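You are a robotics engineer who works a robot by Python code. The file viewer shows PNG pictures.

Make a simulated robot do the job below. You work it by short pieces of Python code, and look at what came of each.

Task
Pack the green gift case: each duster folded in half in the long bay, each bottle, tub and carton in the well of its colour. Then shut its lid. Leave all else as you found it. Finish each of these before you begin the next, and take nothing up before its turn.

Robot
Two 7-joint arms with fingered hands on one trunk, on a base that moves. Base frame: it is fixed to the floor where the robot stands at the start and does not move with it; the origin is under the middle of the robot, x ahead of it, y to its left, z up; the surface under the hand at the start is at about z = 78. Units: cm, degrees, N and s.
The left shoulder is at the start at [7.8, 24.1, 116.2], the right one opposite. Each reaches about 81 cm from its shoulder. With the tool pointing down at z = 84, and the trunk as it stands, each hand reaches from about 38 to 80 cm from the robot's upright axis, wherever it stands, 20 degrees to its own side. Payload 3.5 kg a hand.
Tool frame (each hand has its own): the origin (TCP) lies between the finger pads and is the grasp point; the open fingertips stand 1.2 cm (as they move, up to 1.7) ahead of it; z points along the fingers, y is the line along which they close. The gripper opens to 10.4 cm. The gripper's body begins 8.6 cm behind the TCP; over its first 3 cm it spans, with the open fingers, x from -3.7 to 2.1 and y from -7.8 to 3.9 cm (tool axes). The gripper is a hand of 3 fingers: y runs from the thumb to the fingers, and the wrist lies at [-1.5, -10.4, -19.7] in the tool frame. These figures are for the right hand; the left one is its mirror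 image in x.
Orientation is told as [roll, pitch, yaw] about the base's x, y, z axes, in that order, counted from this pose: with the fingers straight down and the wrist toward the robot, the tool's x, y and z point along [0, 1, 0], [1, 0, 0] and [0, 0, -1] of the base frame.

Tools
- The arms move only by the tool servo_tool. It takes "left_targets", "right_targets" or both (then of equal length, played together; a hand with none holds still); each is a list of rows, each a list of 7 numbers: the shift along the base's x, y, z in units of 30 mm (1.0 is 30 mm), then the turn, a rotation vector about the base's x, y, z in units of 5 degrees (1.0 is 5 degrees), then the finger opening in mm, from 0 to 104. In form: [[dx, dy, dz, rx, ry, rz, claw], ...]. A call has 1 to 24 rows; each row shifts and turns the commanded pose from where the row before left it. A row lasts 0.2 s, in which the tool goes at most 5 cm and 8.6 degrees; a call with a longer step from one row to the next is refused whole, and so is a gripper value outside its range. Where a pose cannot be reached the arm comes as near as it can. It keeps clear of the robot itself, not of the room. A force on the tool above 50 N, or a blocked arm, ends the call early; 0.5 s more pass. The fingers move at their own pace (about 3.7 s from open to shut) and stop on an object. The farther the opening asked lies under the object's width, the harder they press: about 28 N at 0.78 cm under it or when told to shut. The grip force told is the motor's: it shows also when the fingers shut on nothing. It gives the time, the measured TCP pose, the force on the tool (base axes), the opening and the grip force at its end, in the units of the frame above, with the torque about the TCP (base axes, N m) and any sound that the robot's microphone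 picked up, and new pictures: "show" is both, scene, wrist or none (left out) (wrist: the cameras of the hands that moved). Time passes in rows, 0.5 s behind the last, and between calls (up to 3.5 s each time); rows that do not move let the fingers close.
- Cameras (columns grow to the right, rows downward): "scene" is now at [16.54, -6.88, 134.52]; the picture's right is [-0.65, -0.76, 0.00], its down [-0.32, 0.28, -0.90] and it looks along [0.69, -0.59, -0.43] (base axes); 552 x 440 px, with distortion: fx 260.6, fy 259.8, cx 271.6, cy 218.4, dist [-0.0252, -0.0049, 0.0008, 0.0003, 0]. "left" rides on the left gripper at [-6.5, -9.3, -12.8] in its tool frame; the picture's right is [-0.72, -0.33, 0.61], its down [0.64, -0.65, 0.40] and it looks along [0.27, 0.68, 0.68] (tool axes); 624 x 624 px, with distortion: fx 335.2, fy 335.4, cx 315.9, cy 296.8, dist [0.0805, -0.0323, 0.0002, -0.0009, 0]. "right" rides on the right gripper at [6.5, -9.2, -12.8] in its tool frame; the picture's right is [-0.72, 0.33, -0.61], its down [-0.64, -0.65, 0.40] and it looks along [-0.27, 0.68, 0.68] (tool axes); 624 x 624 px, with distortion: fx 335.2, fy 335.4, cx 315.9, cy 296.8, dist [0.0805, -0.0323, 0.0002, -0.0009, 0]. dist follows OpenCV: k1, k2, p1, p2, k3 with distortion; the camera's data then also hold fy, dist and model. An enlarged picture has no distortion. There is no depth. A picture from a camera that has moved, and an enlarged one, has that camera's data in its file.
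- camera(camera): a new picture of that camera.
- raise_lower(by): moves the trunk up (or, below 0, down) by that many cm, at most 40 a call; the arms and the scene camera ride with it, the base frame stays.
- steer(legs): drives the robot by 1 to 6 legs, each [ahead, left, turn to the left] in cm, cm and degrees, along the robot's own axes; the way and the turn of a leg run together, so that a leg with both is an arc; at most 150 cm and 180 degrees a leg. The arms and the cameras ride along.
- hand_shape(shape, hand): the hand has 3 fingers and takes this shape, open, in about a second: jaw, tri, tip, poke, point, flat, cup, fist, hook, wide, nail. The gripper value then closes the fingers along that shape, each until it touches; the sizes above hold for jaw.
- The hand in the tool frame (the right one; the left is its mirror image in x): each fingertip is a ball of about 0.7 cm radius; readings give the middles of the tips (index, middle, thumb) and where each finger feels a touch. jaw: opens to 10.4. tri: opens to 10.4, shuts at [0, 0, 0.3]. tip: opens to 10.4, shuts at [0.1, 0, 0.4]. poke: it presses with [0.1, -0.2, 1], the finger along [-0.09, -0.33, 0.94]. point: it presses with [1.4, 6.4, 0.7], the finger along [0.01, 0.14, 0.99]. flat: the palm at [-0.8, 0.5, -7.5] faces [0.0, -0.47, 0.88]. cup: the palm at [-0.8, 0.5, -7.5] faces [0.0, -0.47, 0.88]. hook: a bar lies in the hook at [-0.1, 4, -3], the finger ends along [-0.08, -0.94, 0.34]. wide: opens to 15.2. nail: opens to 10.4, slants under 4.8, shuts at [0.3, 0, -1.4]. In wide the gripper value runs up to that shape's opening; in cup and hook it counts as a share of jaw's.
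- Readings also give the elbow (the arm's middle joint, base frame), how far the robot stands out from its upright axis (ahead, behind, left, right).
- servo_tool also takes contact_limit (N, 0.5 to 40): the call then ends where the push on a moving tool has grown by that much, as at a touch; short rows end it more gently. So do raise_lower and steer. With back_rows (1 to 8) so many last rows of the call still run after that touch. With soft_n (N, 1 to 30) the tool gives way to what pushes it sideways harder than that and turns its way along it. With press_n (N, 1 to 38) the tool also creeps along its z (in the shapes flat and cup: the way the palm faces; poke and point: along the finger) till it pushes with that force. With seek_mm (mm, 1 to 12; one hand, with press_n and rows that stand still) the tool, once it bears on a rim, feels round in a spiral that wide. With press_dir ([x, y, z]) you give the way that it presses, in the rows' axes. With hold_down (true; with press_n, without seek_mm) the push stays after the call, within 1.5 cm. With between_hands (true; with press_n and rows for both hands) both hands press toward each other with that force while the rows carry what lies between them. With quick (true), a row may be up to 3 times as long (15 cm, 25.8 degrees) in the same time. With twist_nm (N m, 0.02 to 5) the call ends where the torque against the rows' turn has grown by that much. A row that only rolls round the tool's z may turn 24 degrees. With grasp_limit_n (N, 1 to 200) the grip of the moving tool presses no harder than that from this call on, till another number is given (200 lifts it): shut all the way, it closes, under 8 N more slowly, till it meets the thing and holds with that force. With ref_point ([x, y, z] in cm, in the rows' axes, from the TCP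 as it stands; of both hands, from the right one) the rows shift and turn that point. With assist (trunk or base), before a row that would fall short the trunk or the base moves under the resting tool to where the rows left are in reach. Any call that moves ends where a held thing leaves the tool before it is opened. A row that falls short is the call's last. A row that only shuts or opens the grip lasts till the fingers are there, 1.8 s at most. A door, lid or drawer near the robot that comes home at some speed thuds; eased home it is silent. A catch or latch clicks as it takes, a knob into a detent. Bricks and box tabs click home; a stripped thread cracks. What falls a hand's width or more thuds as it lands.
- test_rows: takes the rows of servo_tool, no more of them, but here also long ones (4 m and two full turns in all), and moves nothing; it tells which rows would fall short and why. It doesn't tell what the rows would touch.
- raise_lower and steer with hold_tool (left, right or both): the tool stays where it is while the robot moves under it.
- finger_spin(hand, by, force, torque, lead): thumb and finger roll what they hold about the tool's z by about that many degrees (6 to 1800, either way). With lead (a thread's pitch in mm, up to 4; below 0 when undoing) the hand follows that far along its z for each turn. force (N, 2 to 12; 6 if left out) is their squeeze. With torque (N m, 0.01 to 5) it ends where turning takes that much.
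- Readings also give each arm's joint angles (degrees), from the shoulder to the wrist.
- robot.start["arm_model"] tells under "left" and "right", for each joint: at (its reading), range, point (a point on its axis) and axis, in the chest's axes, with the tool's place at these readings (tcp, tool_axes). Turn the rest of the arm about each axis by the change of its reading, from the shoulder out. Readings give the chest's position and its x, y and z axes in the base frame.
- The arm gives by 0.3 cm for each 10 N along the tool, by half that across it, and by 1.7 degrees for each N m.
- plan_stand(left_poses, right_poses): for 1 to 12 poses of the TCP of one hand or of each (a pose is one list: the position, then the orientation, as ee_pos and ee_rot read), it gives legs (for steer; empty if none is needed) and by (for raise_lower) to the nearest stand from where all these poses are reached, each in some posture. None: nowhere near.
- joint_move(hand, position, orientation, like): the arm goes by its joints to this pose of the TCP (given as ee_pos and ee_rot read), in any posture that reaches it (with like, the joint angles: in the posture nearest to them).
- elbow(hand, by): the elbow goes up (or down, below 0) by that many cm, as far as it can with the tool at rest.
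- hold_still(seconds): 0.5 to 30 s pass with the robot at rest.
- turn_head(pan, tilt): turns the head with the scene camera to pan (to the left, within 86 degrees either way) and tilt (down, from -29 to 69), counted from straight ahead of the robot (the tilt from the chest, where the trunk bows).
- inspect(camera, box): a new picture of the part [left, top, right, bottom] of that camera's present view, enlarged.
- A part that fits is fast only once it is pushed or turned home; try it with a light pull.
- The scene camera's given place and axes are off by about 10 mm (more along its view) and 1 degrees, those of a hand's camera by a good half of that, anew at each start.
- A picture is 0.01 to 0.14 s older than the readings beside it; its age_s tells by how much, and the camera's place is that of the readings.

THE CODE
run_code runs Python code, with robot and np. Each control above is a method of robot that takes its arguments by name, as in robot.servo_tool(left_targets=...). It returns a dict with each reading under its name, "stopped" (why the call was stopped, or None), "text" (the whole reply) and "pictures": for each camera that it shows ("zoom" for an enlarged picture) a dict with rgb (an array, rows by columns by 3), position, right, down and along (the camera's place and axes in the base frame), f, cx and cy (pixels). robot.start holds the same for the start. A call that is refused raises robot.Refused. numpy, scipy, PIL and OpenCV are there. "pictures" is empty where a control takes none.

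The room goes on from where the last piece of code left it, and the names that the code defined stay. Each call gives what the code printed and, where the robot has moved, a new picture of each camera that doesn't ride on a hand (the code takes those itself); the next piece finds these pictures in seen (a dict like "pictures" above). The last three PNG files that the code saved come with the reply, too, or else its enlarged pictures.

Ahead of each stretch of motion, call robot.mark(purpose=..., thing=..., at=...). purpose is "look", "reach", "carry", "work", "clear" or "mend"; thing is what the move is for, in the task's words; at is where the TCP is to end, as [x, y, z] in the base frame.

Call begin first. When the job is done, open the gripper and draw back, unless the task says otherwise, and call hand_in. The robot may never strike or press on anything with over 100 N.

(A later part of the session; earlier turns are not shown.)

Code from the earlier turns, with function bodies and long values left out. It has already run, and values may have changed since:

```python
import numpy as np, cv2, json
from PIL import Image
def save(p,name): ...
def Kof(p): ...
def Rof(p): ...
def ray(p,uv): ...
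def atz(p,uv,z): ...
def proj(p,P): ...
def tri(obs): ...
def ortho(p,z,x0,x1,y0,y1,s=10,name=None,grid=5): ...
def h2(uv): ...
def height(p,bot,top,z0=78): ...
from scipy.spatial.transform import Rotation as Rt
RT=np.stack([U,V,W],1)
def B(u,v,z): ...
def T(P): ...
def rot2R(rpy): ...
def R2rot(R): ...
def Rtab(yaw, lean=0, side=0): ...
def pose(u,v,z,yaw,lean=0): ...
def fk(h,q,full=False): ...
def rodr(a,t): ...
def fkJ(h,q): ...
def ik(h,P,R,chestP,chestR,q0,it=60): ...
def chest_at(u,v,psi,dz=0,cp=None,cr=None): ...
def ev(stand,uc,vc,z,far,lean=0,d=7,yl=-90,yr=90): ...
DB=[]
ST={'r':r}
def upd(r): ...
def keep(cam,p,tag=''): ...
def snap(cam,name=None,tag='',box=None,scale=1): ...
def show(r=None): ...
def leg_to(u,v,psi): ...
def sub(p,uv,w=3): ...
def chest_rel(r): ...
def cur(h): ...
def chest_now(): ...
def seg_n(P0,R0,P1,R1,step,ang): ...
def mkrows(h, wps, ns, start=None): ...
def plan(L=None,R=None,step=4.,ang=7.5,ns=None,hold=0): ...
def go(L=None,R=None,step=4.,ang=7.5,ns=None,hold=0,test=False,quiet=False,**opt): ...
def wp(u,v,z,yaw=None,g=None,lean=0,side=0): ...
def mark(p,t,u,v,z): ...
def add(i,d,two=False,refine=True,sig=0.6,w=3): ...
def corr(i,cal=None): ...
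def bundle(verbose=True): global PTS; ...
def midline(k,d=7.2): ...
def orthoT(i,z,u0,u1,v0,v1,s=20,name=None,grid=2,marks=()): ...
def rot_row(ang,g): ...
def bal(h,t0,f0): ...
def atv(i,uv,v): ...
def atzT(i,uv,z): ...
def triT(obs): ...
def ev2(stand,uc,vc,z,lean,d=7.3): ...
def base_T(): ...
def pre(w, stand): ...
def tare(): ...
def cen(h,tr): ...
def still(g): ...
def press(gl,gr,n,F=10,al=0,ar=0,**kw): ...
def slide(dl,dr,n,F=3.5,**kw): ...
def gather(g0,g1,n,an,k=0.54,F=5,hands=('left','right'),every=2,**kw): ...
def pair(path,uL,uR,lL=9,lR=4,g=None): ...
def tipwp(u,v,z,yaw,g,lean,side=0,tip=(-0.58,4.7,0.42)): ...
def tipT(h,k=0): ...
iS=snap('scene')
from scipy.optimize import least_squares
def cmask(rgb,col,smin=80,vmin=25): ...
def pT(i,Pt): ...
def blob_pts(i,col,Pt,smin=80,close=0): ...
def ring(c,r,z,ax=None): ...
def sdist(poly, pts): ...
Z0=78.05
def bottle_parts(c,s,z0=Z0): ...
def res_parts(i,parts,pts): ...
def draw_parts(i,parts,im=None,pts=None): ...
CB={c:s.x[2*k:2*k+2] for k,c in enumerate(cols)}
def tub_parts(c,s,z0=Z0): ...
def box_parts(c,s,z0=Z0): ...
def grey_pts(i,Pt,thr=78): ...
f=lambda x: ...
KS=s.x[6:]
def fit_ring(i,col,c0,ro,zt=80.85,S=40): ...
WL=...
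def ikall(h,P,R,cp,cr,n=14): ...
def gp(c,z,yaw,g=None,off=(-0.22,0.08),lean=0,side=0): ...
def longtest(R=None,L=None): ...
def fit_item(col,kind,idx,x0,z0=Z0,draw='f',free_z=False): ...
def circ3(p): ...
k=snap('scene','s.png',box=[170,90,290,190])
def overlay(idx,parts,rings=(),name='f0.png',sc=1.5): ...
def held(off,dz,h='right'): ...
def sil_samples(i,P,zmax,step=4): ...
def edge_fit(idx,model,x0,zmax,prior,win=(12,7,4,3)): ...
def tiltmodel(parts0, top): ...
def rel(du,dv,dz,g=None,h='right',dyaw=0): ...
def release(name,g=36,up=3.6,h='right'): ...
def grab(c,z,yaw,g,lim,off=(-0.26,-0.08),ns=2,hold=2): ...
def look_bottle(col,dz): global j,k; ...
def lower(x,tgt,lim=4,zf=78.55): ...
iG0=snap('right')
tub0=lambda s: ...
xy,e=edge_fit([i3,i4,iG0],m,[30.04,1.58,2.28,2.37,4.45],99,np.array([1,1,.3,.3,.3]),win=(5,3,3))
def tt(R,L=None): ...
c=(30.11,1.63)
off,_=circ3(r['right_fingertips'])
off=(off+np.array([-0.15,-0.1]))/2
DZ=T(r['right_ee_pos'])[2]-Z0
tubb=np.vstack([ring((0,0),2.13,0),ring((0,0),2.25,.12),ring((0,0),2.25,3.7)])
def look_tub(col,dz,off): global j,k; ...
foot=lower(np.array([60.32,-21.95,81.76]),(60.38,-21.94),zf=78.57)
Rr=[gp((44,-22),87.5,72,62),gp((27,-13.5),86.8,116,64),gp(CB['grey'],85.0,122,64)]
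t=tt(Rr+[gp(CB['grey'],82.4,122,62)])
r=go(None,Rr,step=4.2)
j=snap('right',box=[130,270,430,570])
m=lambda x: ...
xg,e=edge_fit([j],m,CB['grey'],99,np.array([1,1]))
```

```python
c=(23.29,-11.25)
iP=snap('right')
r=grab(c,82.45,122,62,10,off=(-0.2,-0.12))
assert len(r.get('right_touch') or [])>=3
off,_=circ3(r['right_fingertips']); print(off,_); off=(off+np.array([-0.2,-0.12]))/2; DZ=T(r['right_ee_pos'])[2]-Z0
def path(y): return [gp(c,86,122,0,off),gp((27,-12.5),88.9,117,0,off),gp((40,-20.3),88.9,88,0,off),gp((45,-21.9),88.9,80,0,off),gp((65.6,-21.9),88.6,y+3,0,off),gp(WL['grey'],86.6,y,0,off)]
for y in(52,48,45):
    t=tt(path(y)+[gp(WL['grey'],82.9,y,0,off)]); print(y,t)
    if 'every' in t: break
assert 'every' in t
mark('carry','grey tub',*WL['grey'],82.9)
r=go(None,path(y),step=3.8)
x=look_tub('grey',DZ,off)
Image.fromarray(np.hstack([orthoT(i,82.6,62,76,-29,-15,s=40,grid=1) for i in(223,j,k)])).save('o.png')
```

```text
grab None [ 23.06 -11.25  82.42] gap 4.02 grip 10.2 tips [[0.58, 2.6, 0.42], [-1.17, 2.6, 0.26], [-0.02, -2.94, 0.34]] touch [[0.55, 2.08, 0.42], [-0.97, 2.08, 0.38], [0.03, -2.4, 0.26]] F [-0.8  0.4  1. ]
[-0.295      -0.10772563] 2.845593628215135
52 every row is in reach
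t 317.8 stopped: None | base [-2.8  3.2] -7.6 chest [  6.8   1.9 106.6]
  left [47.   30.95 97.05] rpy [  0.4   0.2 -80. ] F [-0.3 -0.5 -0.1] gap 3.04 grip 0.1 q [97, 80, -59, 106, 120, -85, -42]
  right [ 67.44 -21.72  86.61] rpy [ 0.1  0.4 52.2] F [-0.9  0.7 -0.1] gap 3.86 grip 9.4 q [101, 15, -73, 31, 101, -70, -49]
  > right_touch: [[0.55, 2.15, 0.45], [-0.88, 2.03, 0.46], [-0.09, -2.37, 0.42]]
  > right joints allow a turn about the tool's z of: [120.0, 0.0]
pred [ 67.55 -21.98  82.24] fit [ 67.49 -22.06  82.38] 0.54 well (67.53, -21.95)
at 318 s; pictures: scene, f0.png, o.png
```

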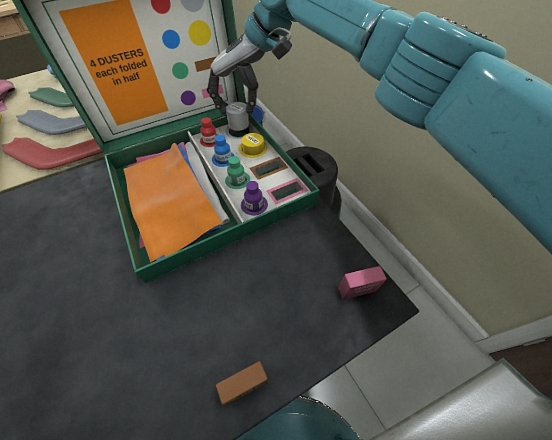

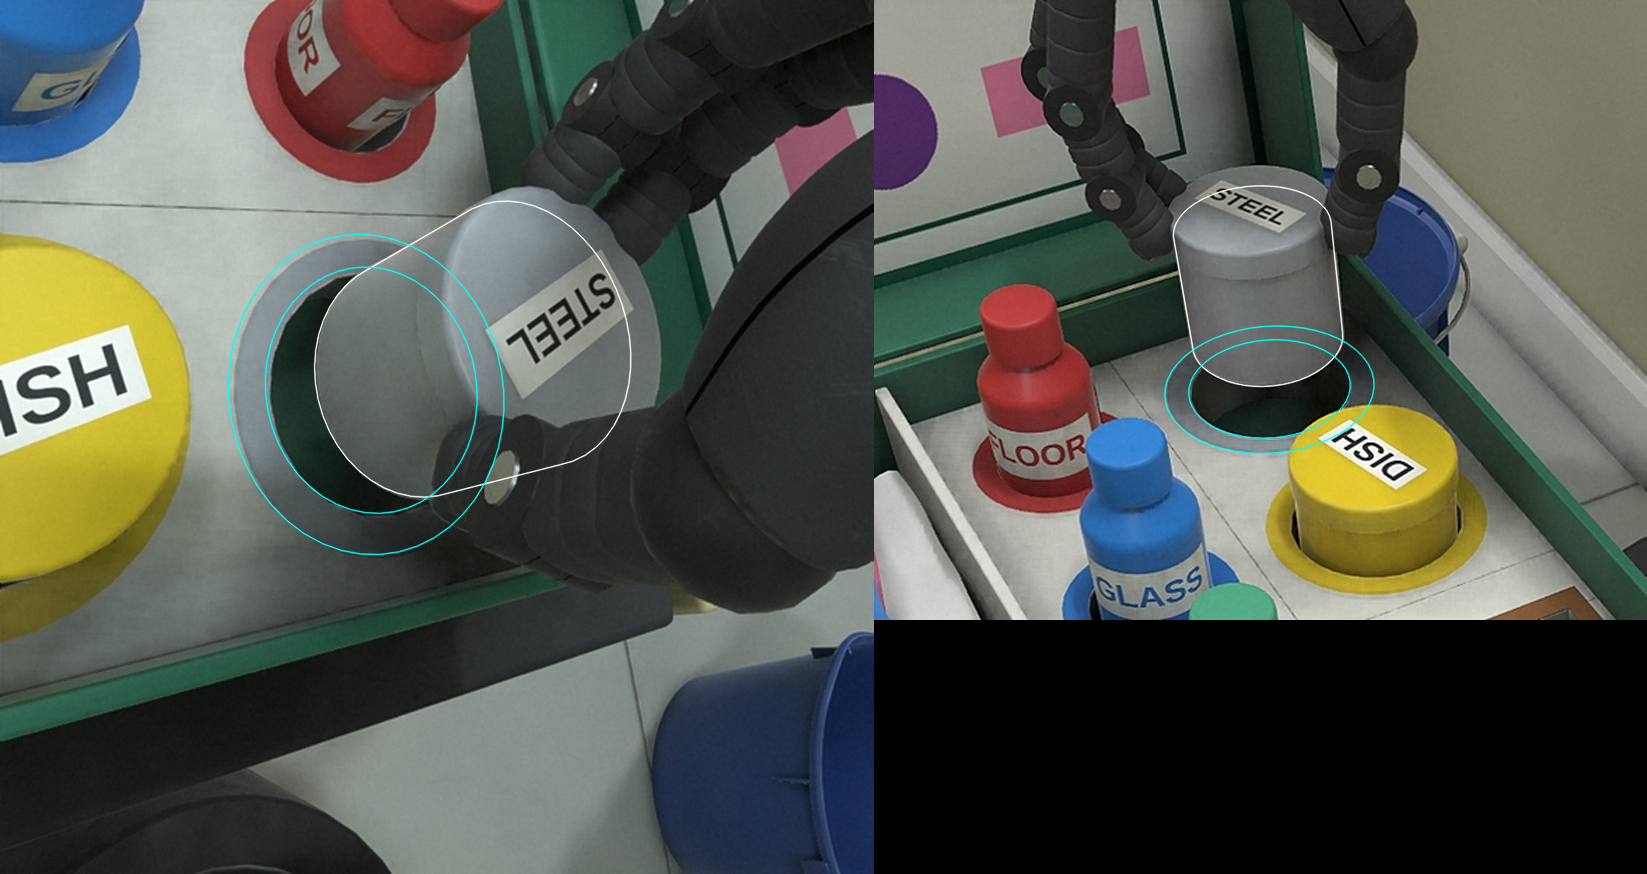

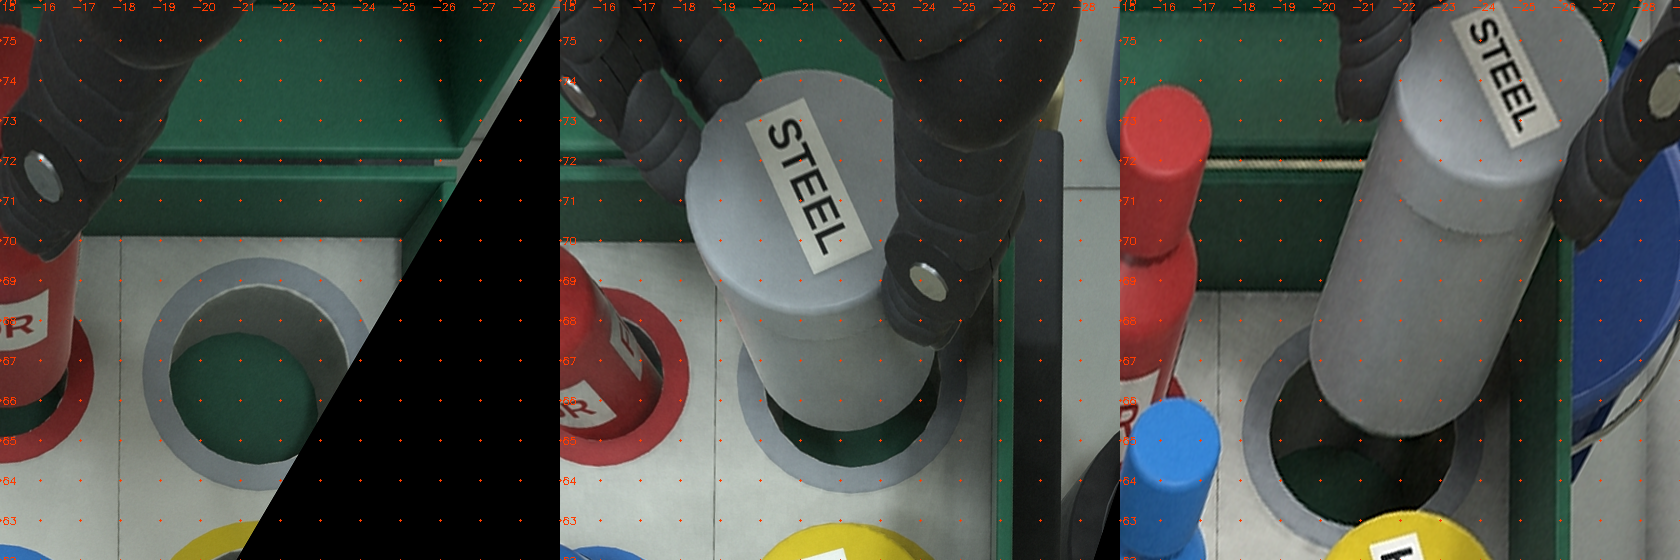

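```python
foot=lower(np.array([67.53,-22.05,82.27]),(67.57,-22.0),zf=78.57)
assert foot<78.9
r=release('grey tub',g=53,up=3.4); show()
box0=lambda s:np.array([[i*(s[1]/2-a),j*(s[0]/2-b),z] for i in(-1,1) for j in(-1,1) for z,zz in((0,1),(s[2],-1)) for a,b,z in((0,.1,z+.1*zz),(.1,0,z+.1*zz),(.1,.1,z))])
def boxm(x,s): return box0(s)@Rt.from_euler('z',x[2],degrees=True).as_matrix().T+[x[0],x[1],Z0]
iS2=snap('scene',box=[190,335,300,423]); iS3=snap('scene',box=[310,245,410,325])
xb,e=edge_fit([iS2,iG0,iP],lambda x:boxm(x,x[3:]),[*CB['brown'],*KS],99,np.array([1,1,5,.3,.3,.3]),win=(6,4,3)); print('brown',np.round(xb,2),e)
xp,e=edge_fit([iS3,iP],lambda x:boxm(x,x[3:]),[*CB['pink'],*KS],99,np.array([1,1,5,.3,.3,.3]),win=(6,4,3)); print('pink',np.round(xp,2),e)
overlay([iS2,iS3,iP],[boxm(xb,xb[3:]),boxm(xp,xp[3:])],sc=1.1)
yb=180+xb[2]; ypk=180+xp[2]
print('brown',tt([gp((45,-20),88,100,36),gp((28,-6),88,160,36),gp(xb,86,yb,36),gp(xb,82.9,yb,36),gp(xb,89,yb,36),gp((42,-21),89,180,36),gp(WL['brown'],87,180,36),gp(WL['brown'],83.4,180,36)]))
print('pink',tt([gp((45,-20),88,100,36),gp(xp,86,ypk,36),gp(xp,82.9,ypk,36),gp(xp,89,ypk,36),gp((42,-21),89,180,36),gp(WL['pink'],87,180,36),gp(WL['pink'],83.4,180,36)]))
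```

```text
lower None [ 67.44 -21.62  82.92] foot z 78.58 F [-0.9  0.7  2.2] tips [[0.64, 2.48, 0.42], [-1.08, 2.5, 0.29], [-0.01, -3.0, 0.34]]
t 321.7 stopped: None | base [-2.8  3.2] -7.6 chest [  6.8   1.9 106.6]
  left [47.02 30.97 97.02] rpy [  0.4   0.2 -80. ] F [-0.1 -0.8 -0.1] gap 3.04 grip 0.0 q [97, 80, -59, 106, 120, -85, -42]
  right [ 67.43 -21.62  86.14] rpy [ 0.   0.4 52.1] F [-0.5  0.6  0.6] gap 5.23 grip 0.1 q [100, 16, -71, 32, 99, -70, -49]
  > right joints allow a turn about the tool's z of: [120.0, 0.0]
brown [22.06 -0.78 -3.58  5.55  2.06  5.13] 0.31107242515688366
pink [ 24.82 -21.73 -16.65   5.58   2.17   4.99] 0.24080240043947732
brown right hand would fall short: row 3, 4, 5, 6, 7 (row 3: the arm would meet the robot's body; short by 4.8 cm and 10.0 degrees; another posture of the arm reaches the last pose; with assist the robot looks for a place from which the rows are in reach)
pink every row is in reach
at 322 s; pictures: scene, f0.png
```

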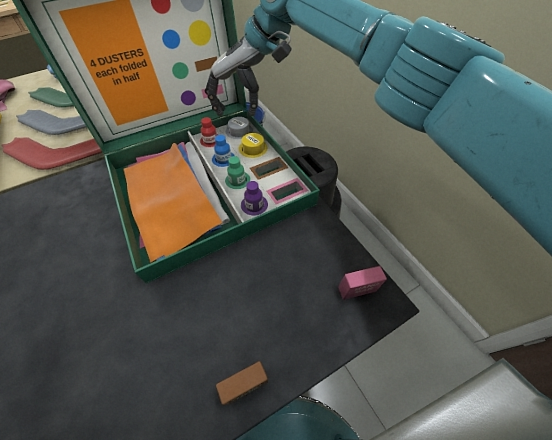

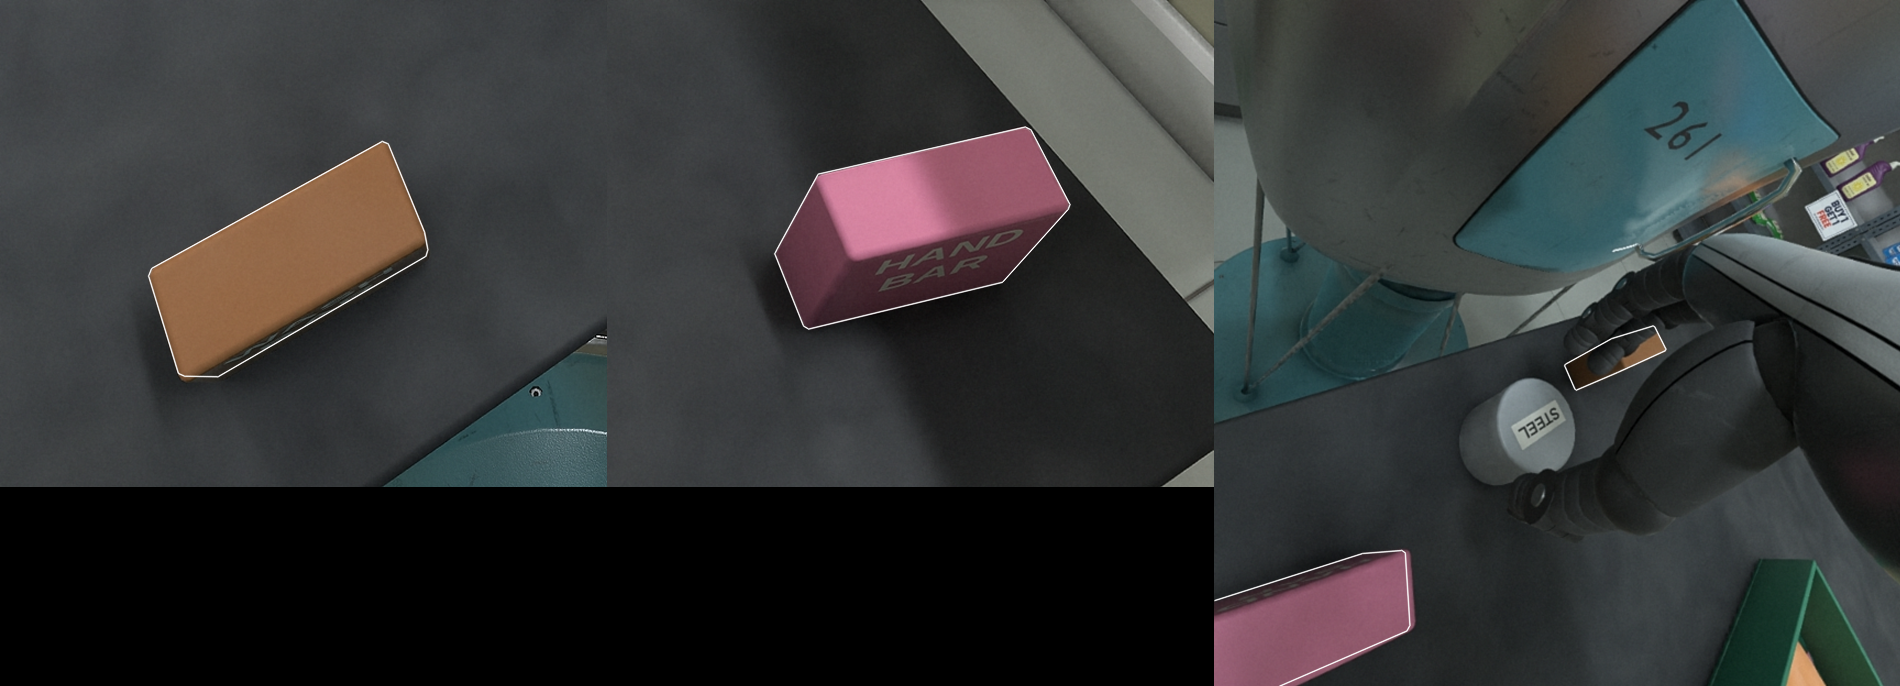

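```python
out=[]
for i,e in enumerate(DB):
    p=corr(i); uv=proj(p,B(79,-10,112))[0]; H,W=p['rgb'].shape[:2]
    if 5<uv[0]<W-5 and 5<uv[1]<H-5:
        d=np.linalg.norm(np.array(p['position'])-B(79,-10,112)); out.append((i,e['cam'],np.round(T(p['position'])).tolist(),round(float(p['f']/d),1),np.round(uv).tolist()))
for o in out: print(o)
best=sorted(out,key=lambda o:-o[3])[:6]; ims=[]
for i,_,_,s,uv in best:
    im=Image.fromarray(DB[i]['p']['rgb']); h=s*20; im=im.crop((int(uv[0]-h),int(uv[1]-h*.6),int(uv[0]+h),int(uv[1]+h*.6))).resize((600,360),Image.LANCZOS); a=np.array(im); cv2.putText(a,str(i),(5,20),0,0.7,(255,0,0),2); ims.append(a)
while len(ims)<6: ims.append(np.zeros((360,600,3),np.uint8))
Image.fromarray(np.vstack([np.hstack(ims[:3]),np.hstack(ims[3:])])).save('o.png')
```

```text
(0, 'scene', [19.0, -1.0, 134.0], 4.1, [213.0, 200.0])
(1, 'scene', [17.0, 3.0, 128.0], 4.0, [318.0, 8.0])
(3, 'right', [41.0, -20.0, 127.0], 8.0, [361.0, 137.0])
(9, 'right', [25.0, -9.0, 127.0], 5.9, [377.0, 89.0])
(13, 'right', [24.0, -9.0, 117.0], 6.1, [439.0, 18.0])
(147, 'left', [57.0, 60.0, 104.0], 4.5, [22.0, 77.0])
at 322 s; pictures: o.png
```

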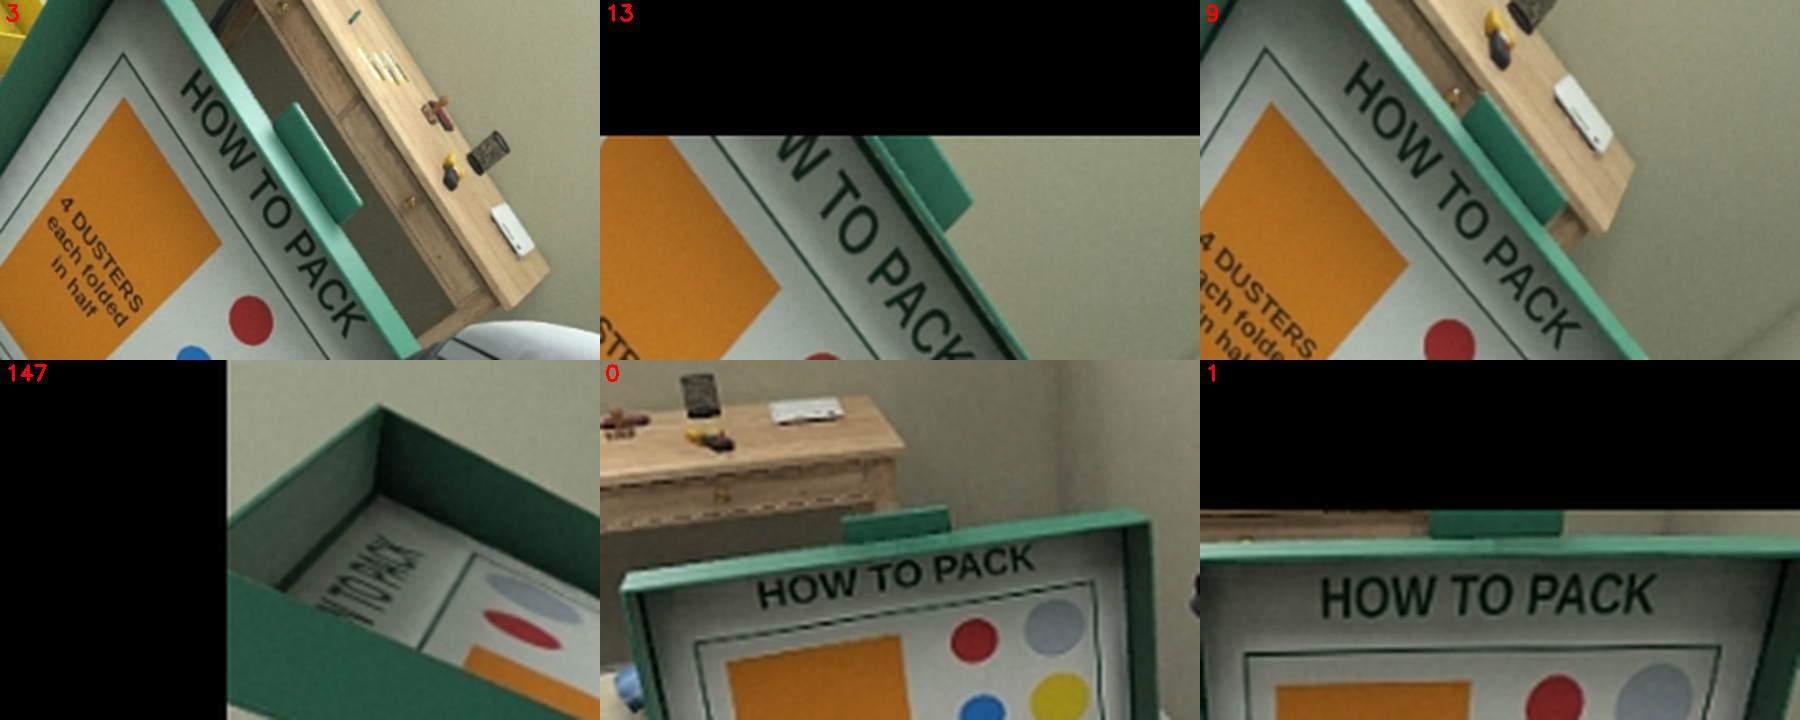

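```python
O={o[0]:o for o in out}
def uc(i,x,y):
    _,_,_,s,uv=O[i]; h=s*20; x0,y0,x1,y1=int(uv[0]-h),int(uv[1]-h*.6),int(uv[0]+h),int(uv[1]+h*.6)
    return (i,(x0+(x+.5)*(x1-x0)/600-.5,y0+(y+.5)*(y1-y0)/360-.5))
print('tab TL',triT([uc(3,296,105),uc(9,284,95),uc(0,242,159)]))
print('tab TR',triT([uc(3,361,204),uc(9,367,206),uc(0,347,148),uc(13,371,202)]))
print('tab BL',triT([uc(3,273,124),uc(9,262,122),uc(0,244,185)]))
print('tab BR',triT([uc(3,341,224),uc(9,347,224),uc(0,351,172)]))
print('rim R',triT([uc(0,522,162),uc(147,380,45)]))
def lidP(r_,t_,v,ang,H=(71.95,82.6)):
    a=np.radians(ang); er=np.array([-np.cos(a),0,np.sin(a)]); en=np.array([np.sin(a),0,np.cos(a)])
    return np.array([H[0],v,H[1]])+r_*er+t_*en
def lid_edges(ang,D=4.4,Ln=29.8):
    E=[]
    for t_ in(0,D):
        E.append(np.array([lidP(0,t_,6.8,ang),lidP(Ln,t_,6.8,ang),lidP(Ln,t_,-26.3,ang),lidP(0,t_,-26.3,ang)]))
    for v in(6.8,-26.3): E.append(np.array([lidP(Ln,0,v,ang),lidP(Ln,D,v,ang)]))
    return E
dens=lambda P:np.vstack([np.linspace(a,b,12) for a,b in zip(P,np.roll(P,-1,0))])
iS4=snap('scene')
overlay([0,147,iS4],[],[dens(e) for e in lid_edges(105)],sc=1.1)
```

```text
tab TL (array([ 80.14,  -6.5 , 113.66]), array([0.01, 0.04, 0.04]))
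tab TR (array([ 79.83, -13.3 , 113.67]), array([0.1 , 0.16, 0.03, 0.15]))
tab BL (array([ 79.52,  -6.42, 112.18]), array([0.05, 0.05, 0.07]))
tab BR (array([ 79.42, -13.37, 112.28]), array([0.08, 0.13, 0.19]))
rim R (array([ 75.3 , -24.14, 112.53]), array([0.16, 0.16]))
at 322 s; pictures: f0.png
```

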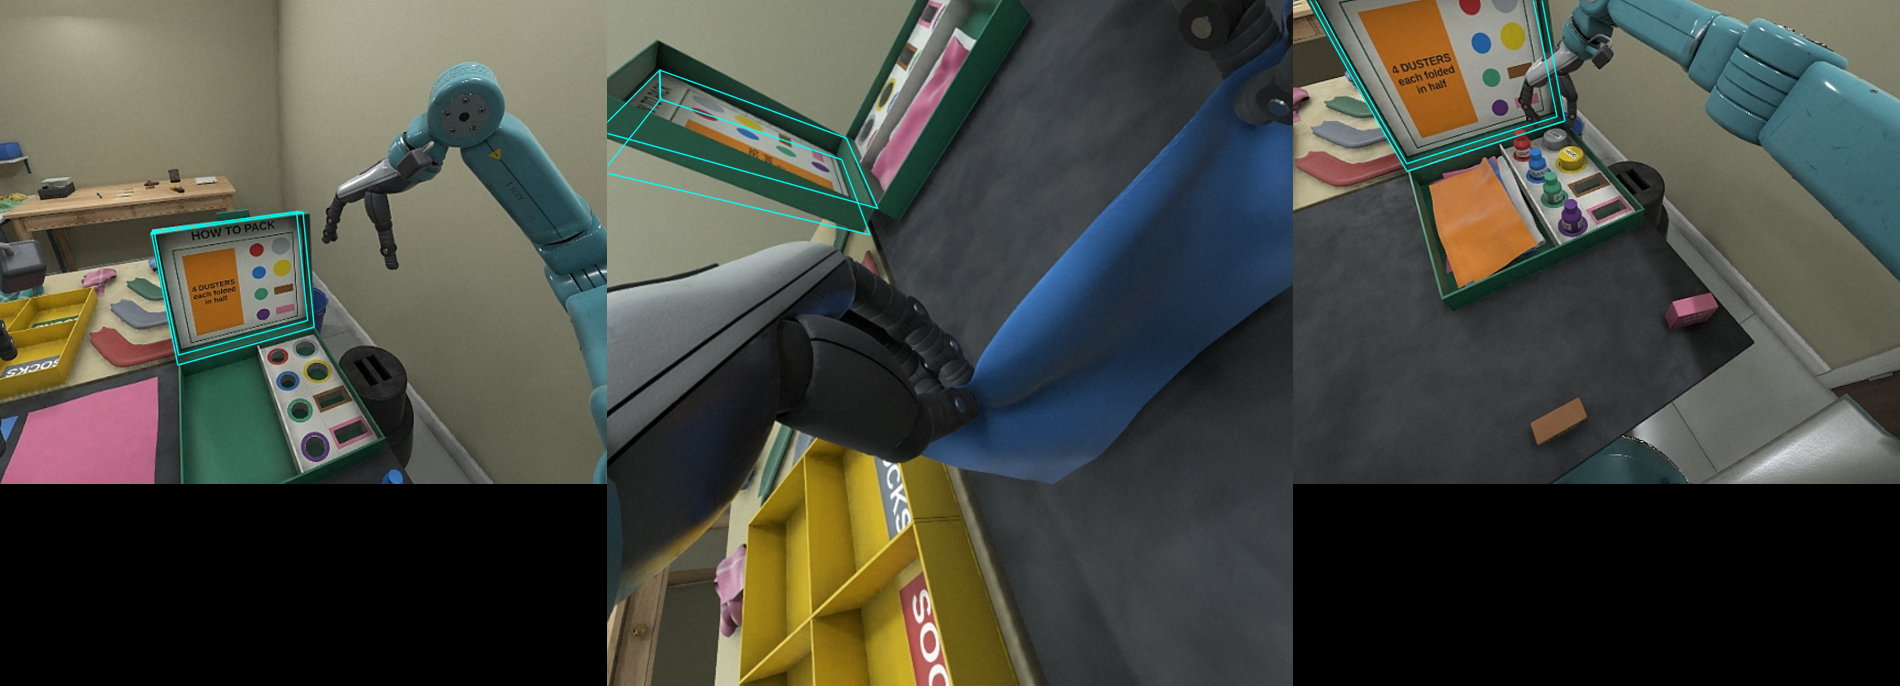

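```python
KS=np.array([5.55,2.08,5.08]); CB['brown']=xb[:3]; CB['pink']=xp[:3]
u0,v0,p0=base_T(); print(u0,v0,p0)
def cart(g=36):
    b_,p_=CB['brown'],CB['pink']
    return [gp((62,-21),90.5,44,g),gp(b_,87.5,b_[2],g),gp(b_,82.9,b_[2],g),gp(b_,89,b_[2],g),gp((42,-21),89,0,g),gp(WL['brown'],87,0,g),gp(WL['brown'],83.4,0,g),gp(WL['brown'],88,0,g),
      gp(p_,87,p_[2],g),gp(p_,82.9,p_[2],g),gp(p_,89,p_[2],g),gp(WL['pink'],87,0,g),gp(WL['pink'],83.4,0,g)]
for d in(13,15,18):
    st=(u0-d*np.cos(np.radians(p0)),v0-d*np.sin(np.radians(p0)),p0); W=cart(); W=W[:1]+[pre(w,st) for w in W[1:]]
    print(d,np.round(st,1),tt(W))
cp,cr=chest_now(); q=ST['r']['right_joint angles']
for w in W:
    q,e,pts=ik('right',w[0],w[1],cp,cr,q); print(np.round(T(w[0]),1),np.round(q).astype(int),round(e,2),'elbow',np.round(T(pts[3])),'wrist',np.round(T(pts[5])))
```

```text
-2.8242456656658055 3.226288334908694 -7.600000000000001
13 [-15.7   4.9  -7.6] right hand would fall short: row 9, 10, 11 (row 9: joint 4 at its end (1 is at the shoulder); short by 2.0 cm and 1.0 degrees; another posture of the arm reaches the last pose; with assist the robot looks for a place from which the rows are in reach)
15 [-17.7   5.2  -7.6] every row is in reach
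18 [-20.7   5.6  -7.6] every row is in reach
[ 61.8 -20.9  90.5] [102  34 -74  71  92 -66 -16] 0.02 elbow [ 30. -40. 105.] wrist [ 55. -29. 110.]
[39.8 -2.9 87.5] [ 104   15  -86  129   55 -105  104] 0.02 elbow [ 34. -31. 105.] wrist [ 29.  -4. 107.]
[39.8 -2.9 82.9] [  99   16  -92  129   47 -102  106] 0.01 elbow [ 34. -31. 103.] wrist [ 29.  -4. 103.]
[39.8 -2.9 89. ] [ 105   15  -84  129   58 -106  103] 0.02 elbow [ 35. -31. 106.] wrist [ 29.  -4. 109.]
[ 59.8 -23.2  89. ] [104  40 -83  94  62 -71  49] 0.03 elbow [ 28. -43. 106.] wrist [ 49. -25. 109.]
[ 70.9 -24.   87. ] [103  20 -82  50  68 -60  26] 0.02 elbow [ 34. -33. 105.] wrist [ 60. -26. 107.]
[ 70.9 -24.   83.4] [100  19 -83  49  67 -56  27] 0.01 elbow [ 34. -33. 103.] wrist [ 60. -26. 103.]
[ 70.9 -24.   88. ] [104  20 -82  50  69 -61  26] 0.03 elbow [ 34. -33. 106.] wrist [ 60. -26. 108.]
[ 42.6 -23.9  87. ] [103  57 -86 137  54 -92  88] 0.01 elbow [ 21. -48. 105.] wrist [ 32. -22. 107.]
[ 42.6 -23.9  82.9] [ 98  57 -90 137  46 -89  90] 0.0 elbow [ 21. -48. 103.] wrist [ 32. -22. 103.]
[ 42.6 -23.9  89. ] [105  56 -84 137  58 -93  87] 0.02 elbow [ 21. -48. 106.] wrist [ 32. -22. 109.]
[ 63.8 -24.   87. ] [103  35 -85  81  63 -65  43] 0.0 elbow [ 30. -40. 105.] wrist [ 53. -25. 107.]
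[ 63.8 -24.   83.4] [100  35 -86  81  60 -61  45] 0.0 elbow [ 30. -40. 104.] wrist [ 53. -25. 103.]
at 322 s; pictures: scene
```

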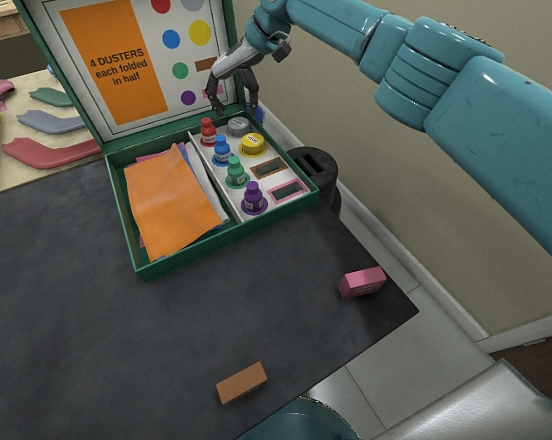

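```python
d=17; st=(u0-d*np.cos(np.radians(p0)),v0-d*np.sin(np.radians(p0)),p0)
b_=CB['brown']; mark('reach','brown carton',b_[0],b_[1],82.9)
w=pre(gp(b_,86.5,b_[2],38),st)
Rr=[gp((63.5,-20.5),90.3,46,38),gp((48,-10),90,16,38),w]
t=tt(Rr); print(t); assert 'every' in t
r=go(None,Rr,step=4.2,quiet=True); show()
r=upd(robot.steer(legs=[[-d,0,0]])); show()
j=snap('right',box=[130,270,430,570]); k=snap('scene')
x,e=edge_fit([j],lambda x:boxm(x,KS),b_,99,np.array([1,1,5]),win=(14,8,4,3)); print(np.round(x,2),e,b_)
overlay([j,k],[boxm(x,KS)],[ring(WL['purple'],2.46,80.85)],sc=1.3)
```

```text
every row is in reach
t 324.1 stopped: None | base [-2.8  3.2] -7.6 chest [  6.8   1.9 106.6]
  left [47.01 30.95 97.04] rpy [  0.4   0.2 -80. ] F [-0.3 -1.   0.2] gap 3.04 grip 0.1 q [97, 80, -59, 106, 120, -85, -42]
  right [38.8  -2.81 86.54] rpy [ 0.3 -0.6 -3.9] F [-0.4  0.7  0.9] gap 3.9 grip 0.1 q [109, 15, -93, 132, 57, -101, 111]
  > right joints allow a turn about the tool's z of: [70.0, -260.0]
t 325.8 stopped: None | base [-19.8   5.9] -7.4 chest [-10.4   4.2 106.6]
  left [29.74 33.33 97.07] rpy [  0.4   0.2 -79.9] F [-0.2 -0.7  0.3] gap 3.04 grip 0.0 q [97, 80, -59, 106, 120, -85, -42]
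  right [21.63 -0.44 86.57] rpy [ 0.3 -0.5 -3.6] F [-0.7  0.9  0.9] gap 3.9 grip 0.0 q [109, 15, -92, 131, 57, -101, 111]
[22.18 -0.73 -3.81] 0.9135529374988827 [22.05805195 -0.78228698 -3.57879068]
at 326 s; pictures: scene, f0.png
```

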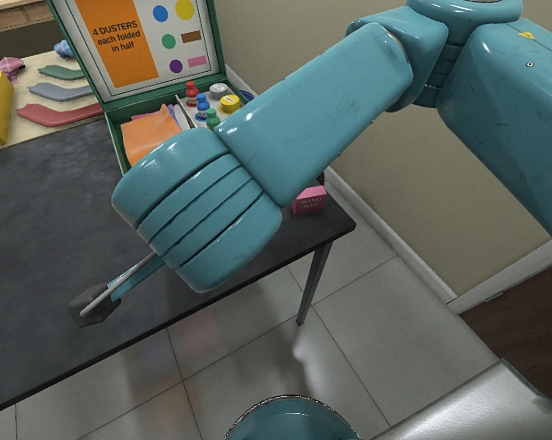

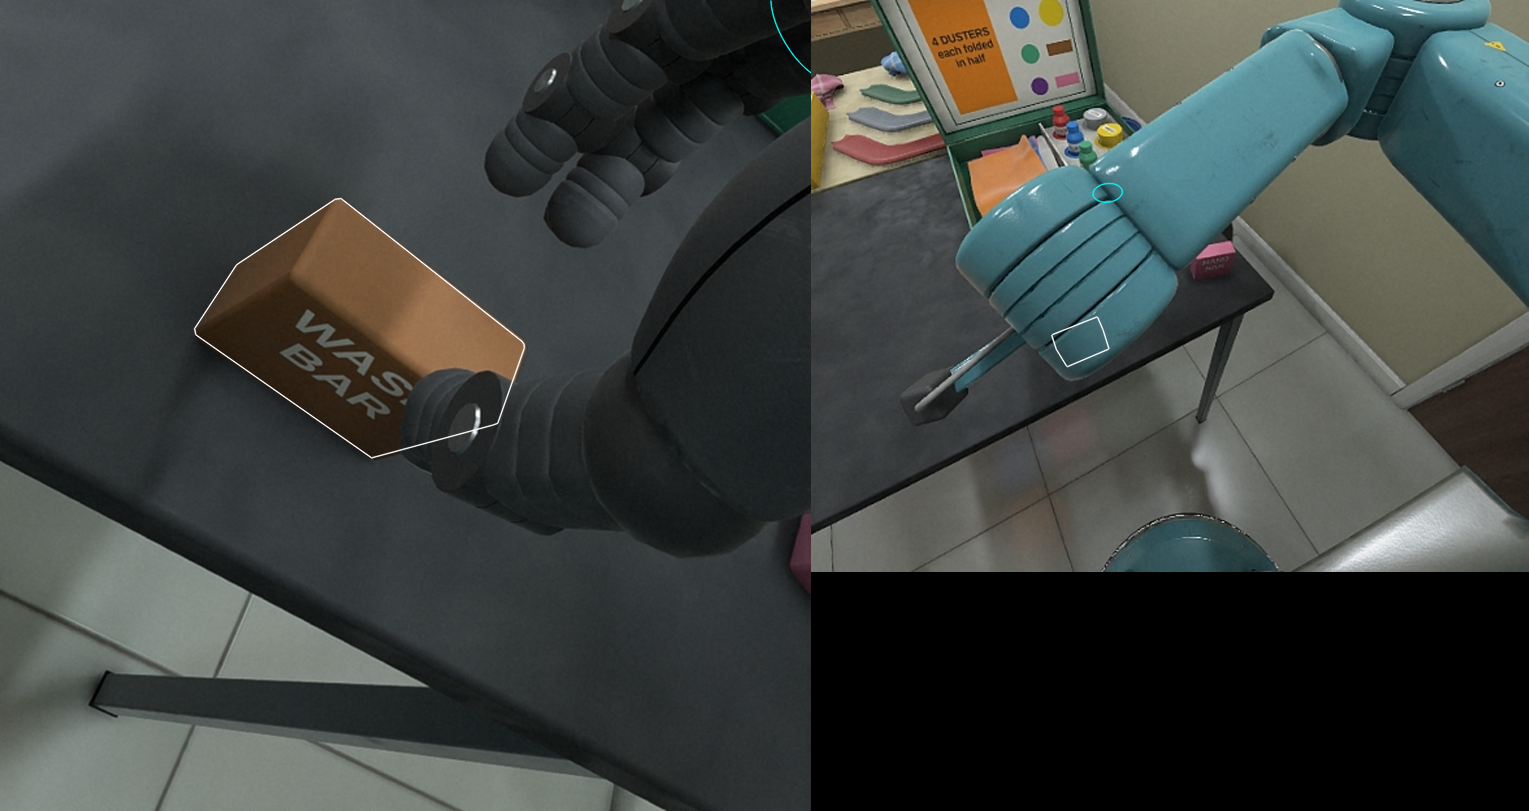

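```python
c=(22.12,-0.76); yw=-3.7
r=grab(c,82.7,yw,34,5,off=(-0.15,-0.05),hold=3)
j=snap('right','r.png',box=[130,270,430,570])
```

```text
grab None [22.22 -0.65 82.69] gap 1.79 grip 5.4 tips [[0.62, 1.25, 0.44], [-1.03, 1.5, 0.3], [-0.04, -1.9, 0.32]] touch [[0.57, 0.81, 0.37], [-1.12, 0.87, 0.32], [0.04, -1.45, 0.35]] F [-1.3  0.8  2.6]
at 329 s; pictures: scene, r.png
```

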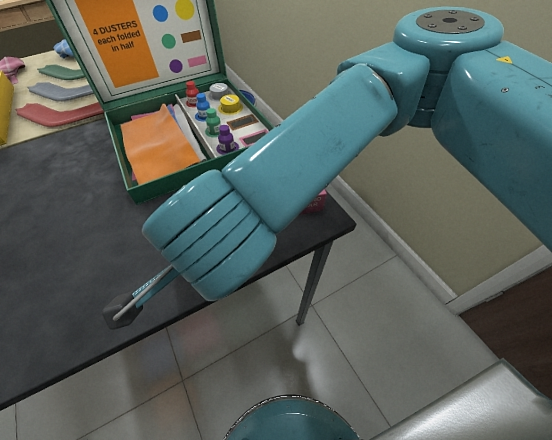

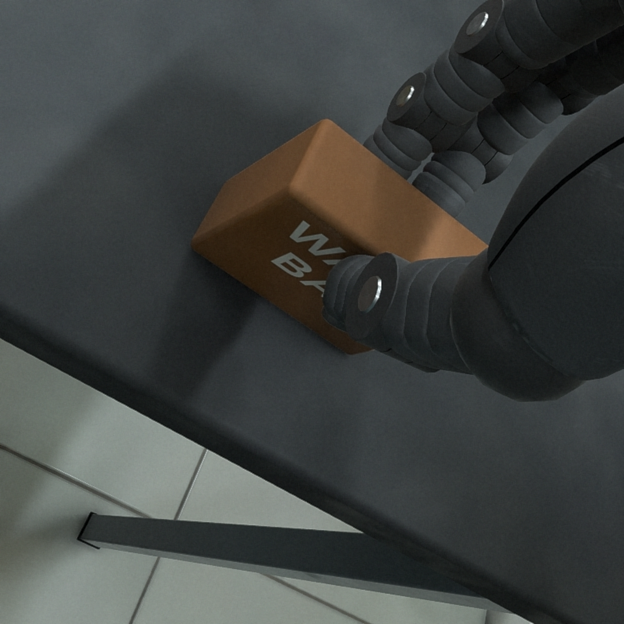

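```python
DZ=T(r['right_ee_pos'])[2]-Z0; off=(-0.15,-0.25)
mark('carry','brown carton',*WL['brown'],83.25)
Rr=[gp(c,86,yw,0,off),gp((24.5,-3.5),89,yw,0,off),gp((39,-20.3),89,-1,0,off),gp((44,-21.85),88.9,0,0,off),gp((50.5,-21.85),88.2,0.4,0,off),gp(WL['brown'],86.55,0.4,0,off)]
r=go(None,Rr,step=3.8); print(r['right_fingertips'])
def rect(c,a,b,z,yaw=0.4): return np.c_[np.array([[-b,-a],[b,-a],[b,a],[-b,a]])/2@Rt.from_euler('z',yaw,degrees=True).as_matrix()[:2,:2].T+np.array(c[:2]),np.full(4,z)]
def fit_rect(i,col,c0,S=40):
    im=orthoT(i,80.85,c0[0]-3,c0[0]+3,c0[1]-4.5,c0[1]+4.5,s=S,grid=0); m=cmask(im,col,60,30)
    cs,_=cv2.findContours(m,cv2.RETR_LIST,cv2.CHAIN_APPROX_NONE); p=np.vstack([c[:,0] for c in cs]).astype(float); q=np.c_[c0[0]+3-p[:,1]/S,c0[1]+4.5-p[:,0]/S]
    def dist(x,q):
        d=(q-x[:2])@Rt.from_euler('z',x[2],degrees=True).as_matrix()[:2,:2]; return np.maximum(abs(d[:,0])-1.93,abs(d[:,1])-3.55)
    x=np.array([*c0,0.4]); q=q[abs(dist(x,q))<0.4]
    s=least_squares(lambda x:dist(x,q),x,loss='cauchy',f_scale=0.04); return np.round(s.x,2),len(q)
def look_box(col,dz,off,yaw0=0.4):
    global j,k
    b=held(off,dz); j=snap('right',box=[130,270,430,570]); p_=robot.camera(camera='scene')['pictures']['scene']; pc=proj(p_,B(*WL[col],82))[0]; k=snap('scene',box=[int(pc[0]-46),int(pc[1]-42),int(pc[0]+46),int(pc[1]+32)])
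    def m(x): return box0(KS)@Rt.from_euler('xyz',x[3:6],degrees=True).as_matrix().T+x[:3]
    x,e=edge_fit([j,k],m,np.r_[b,0,0,yaw0],99,np.array([.5,.5,.1,3,3,3]),win=(12,8,4,3))
    print('pred',np.round(b,2),'fit',np.round(x,2),round(e,2),'well',WL[col],[fit_rect(i,col,WL[col]) for i in(j,k)])
    overlay([j,k],[m(x)],[dens(rect(WL[col],7.1,3.86,80.85)),dens(rect(WL[col],5.95,2.47,80.85))],sc=1.5); return x
x=look_box('brown',DZ,off)
```

```text
t 332.4 stopped: None | base [-19.8   5. ] -7.4 chest [-10.4   4.2 106.6]
  left [29.73 33.32 97.05] rpy [  0.4   0.2 -79.9] F [-0.2 -0.5  0.5] gap 3.04 grip 0.0 q [97, 80, -59, 106, 120, -85, -42]
  right [ 53.39 -21.71  86.59] rpy [-0.2 -0.1  0.2] F [-0.5  0.8  0.2] gap 1.83 grip 4.7 q [104, 21, -87, 52, 71, -58, 28]
  > right_touch: [[0.6, 0.87, 0.44], [-1.11, 0.92, 0.46], [0.01, -1.3, 0.28]]
  > right joints allow a turn about the tool's z of: [50.0, -30.0]
[[0.62, 1.34, 0.34], [-1.13, 1.49, 0.46], [-0.04, -1.9, 0.32]]
pred [ 53.15 -21.88  81.95] fit [ 53.01 -21.93  82.04  -1.21   2.72   1.81] 0.1 well (53.18, -21.85) [(array([ 53.23, -21.92,  -0.49]), 892), (array([ 53.08, -21.84,  -0.6 ]), 644)]
at 332 s; pictures: scene, f0.png
```

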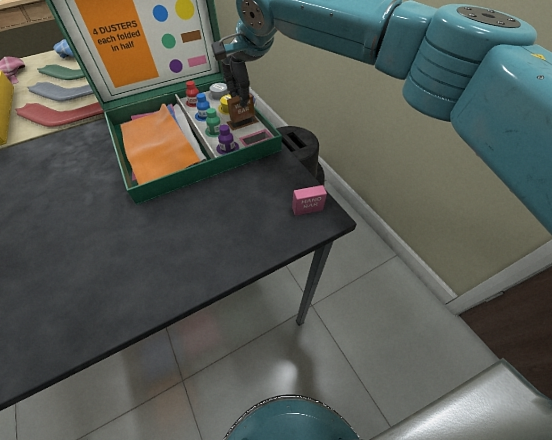

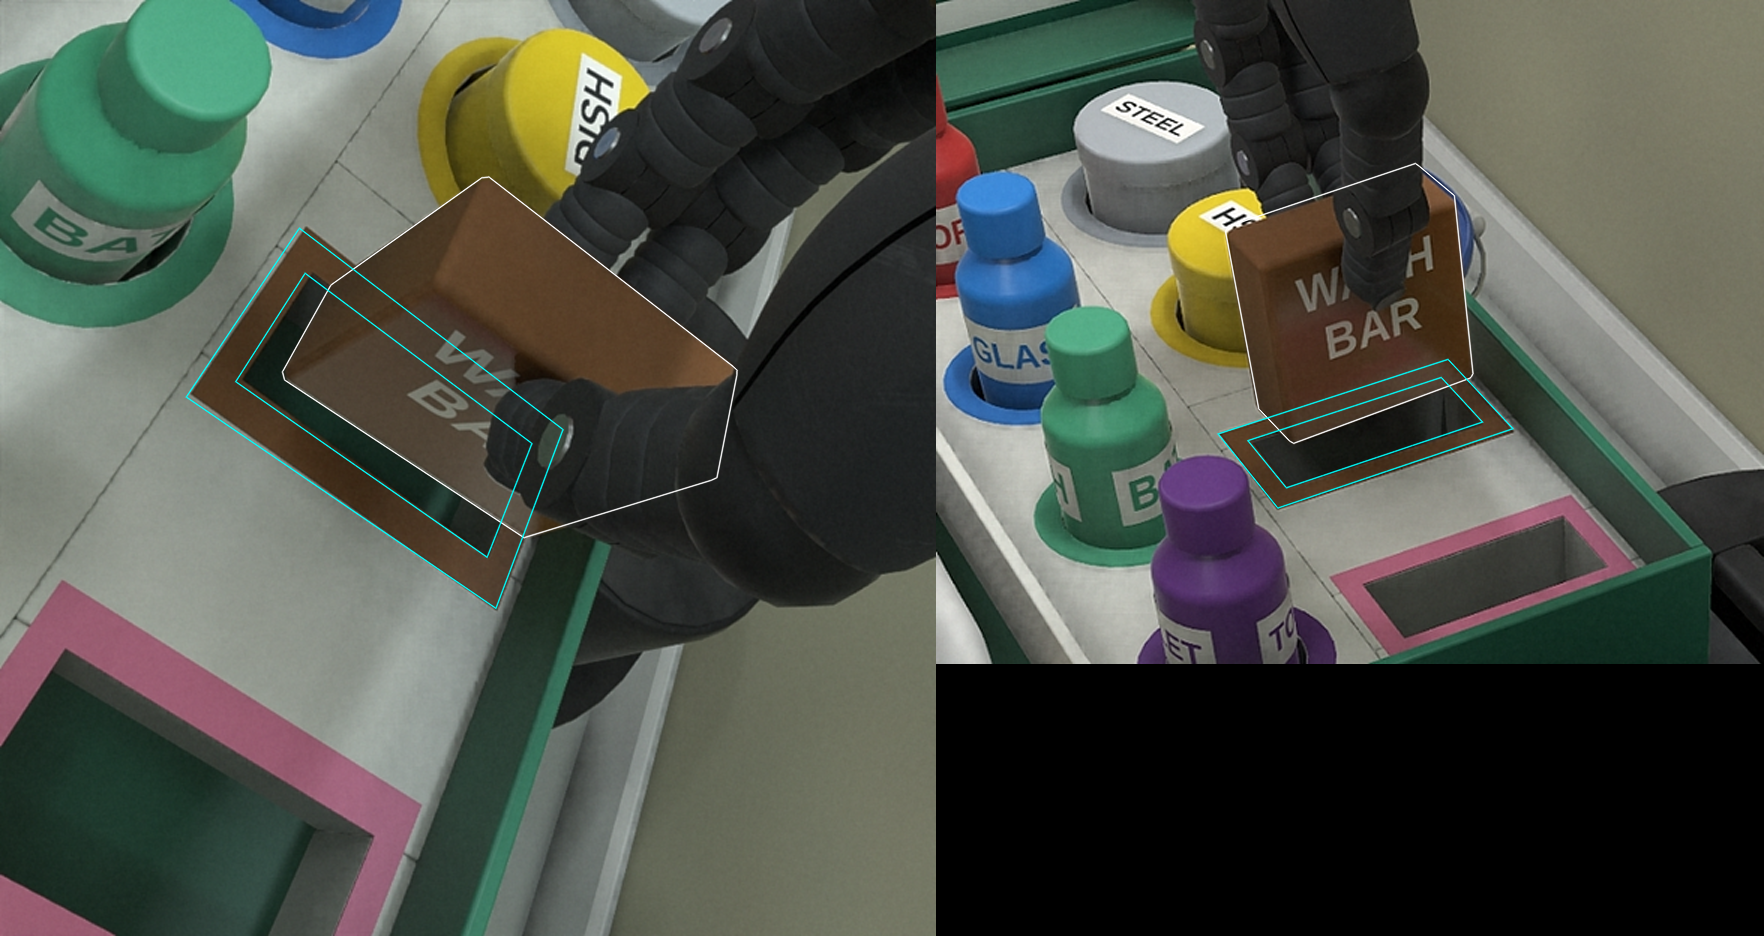

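```python
def lower_box(x,tgt,lim=4,zf=78.62,kk=0.85):
    Rc=Rt.from_euler('xyz',x[3:6],degrees=True); dR=Rt.from_rotvec(kk*(Rt.from_euler('z',-0.5,degrees=True)*Rc.inv()).as_rotvec()).as_matrix()
    P,R=cur('right'); Pt=T(P); arm=dR@(Pt-x[:3]); R1=RT@dR@RT.T@R
    W=lambda z:(B(*(np.array([tgt[0],tgt[1],z])+arm)),R1,None)
    r=go(None,[W(x[2]-0.5),W(zf+0.7),W(zf-0.12)],ns=[2,3,3],contact_limit=lim,quiet=True)
    foot=T(r['right_ee_pos'])[2]-arm[2]; print('lower',r['stopped'],np.round(T(r['right_ee_pos']),2),'foot z',round(foot,2),'F',np.round(T(r['right_wrist_force']),1),'tips',r['right_fingertips'])
    return foot
foot=lower_box(x,(53.17,-21.89),lim=3.5)
j=snap('right','r.png',box=[130,270,430,570])
```

```text
lower None [ 53.39 -21.75  83.17] foot z 78.6 F [-0.3  0.6  3.3] tips [[0.62, 1.34, 0.34], [-1.13, 1.49, 0.46], [-0.04, -1.9, 0.32]]
at 335 s; pictures: scene, r.png
```

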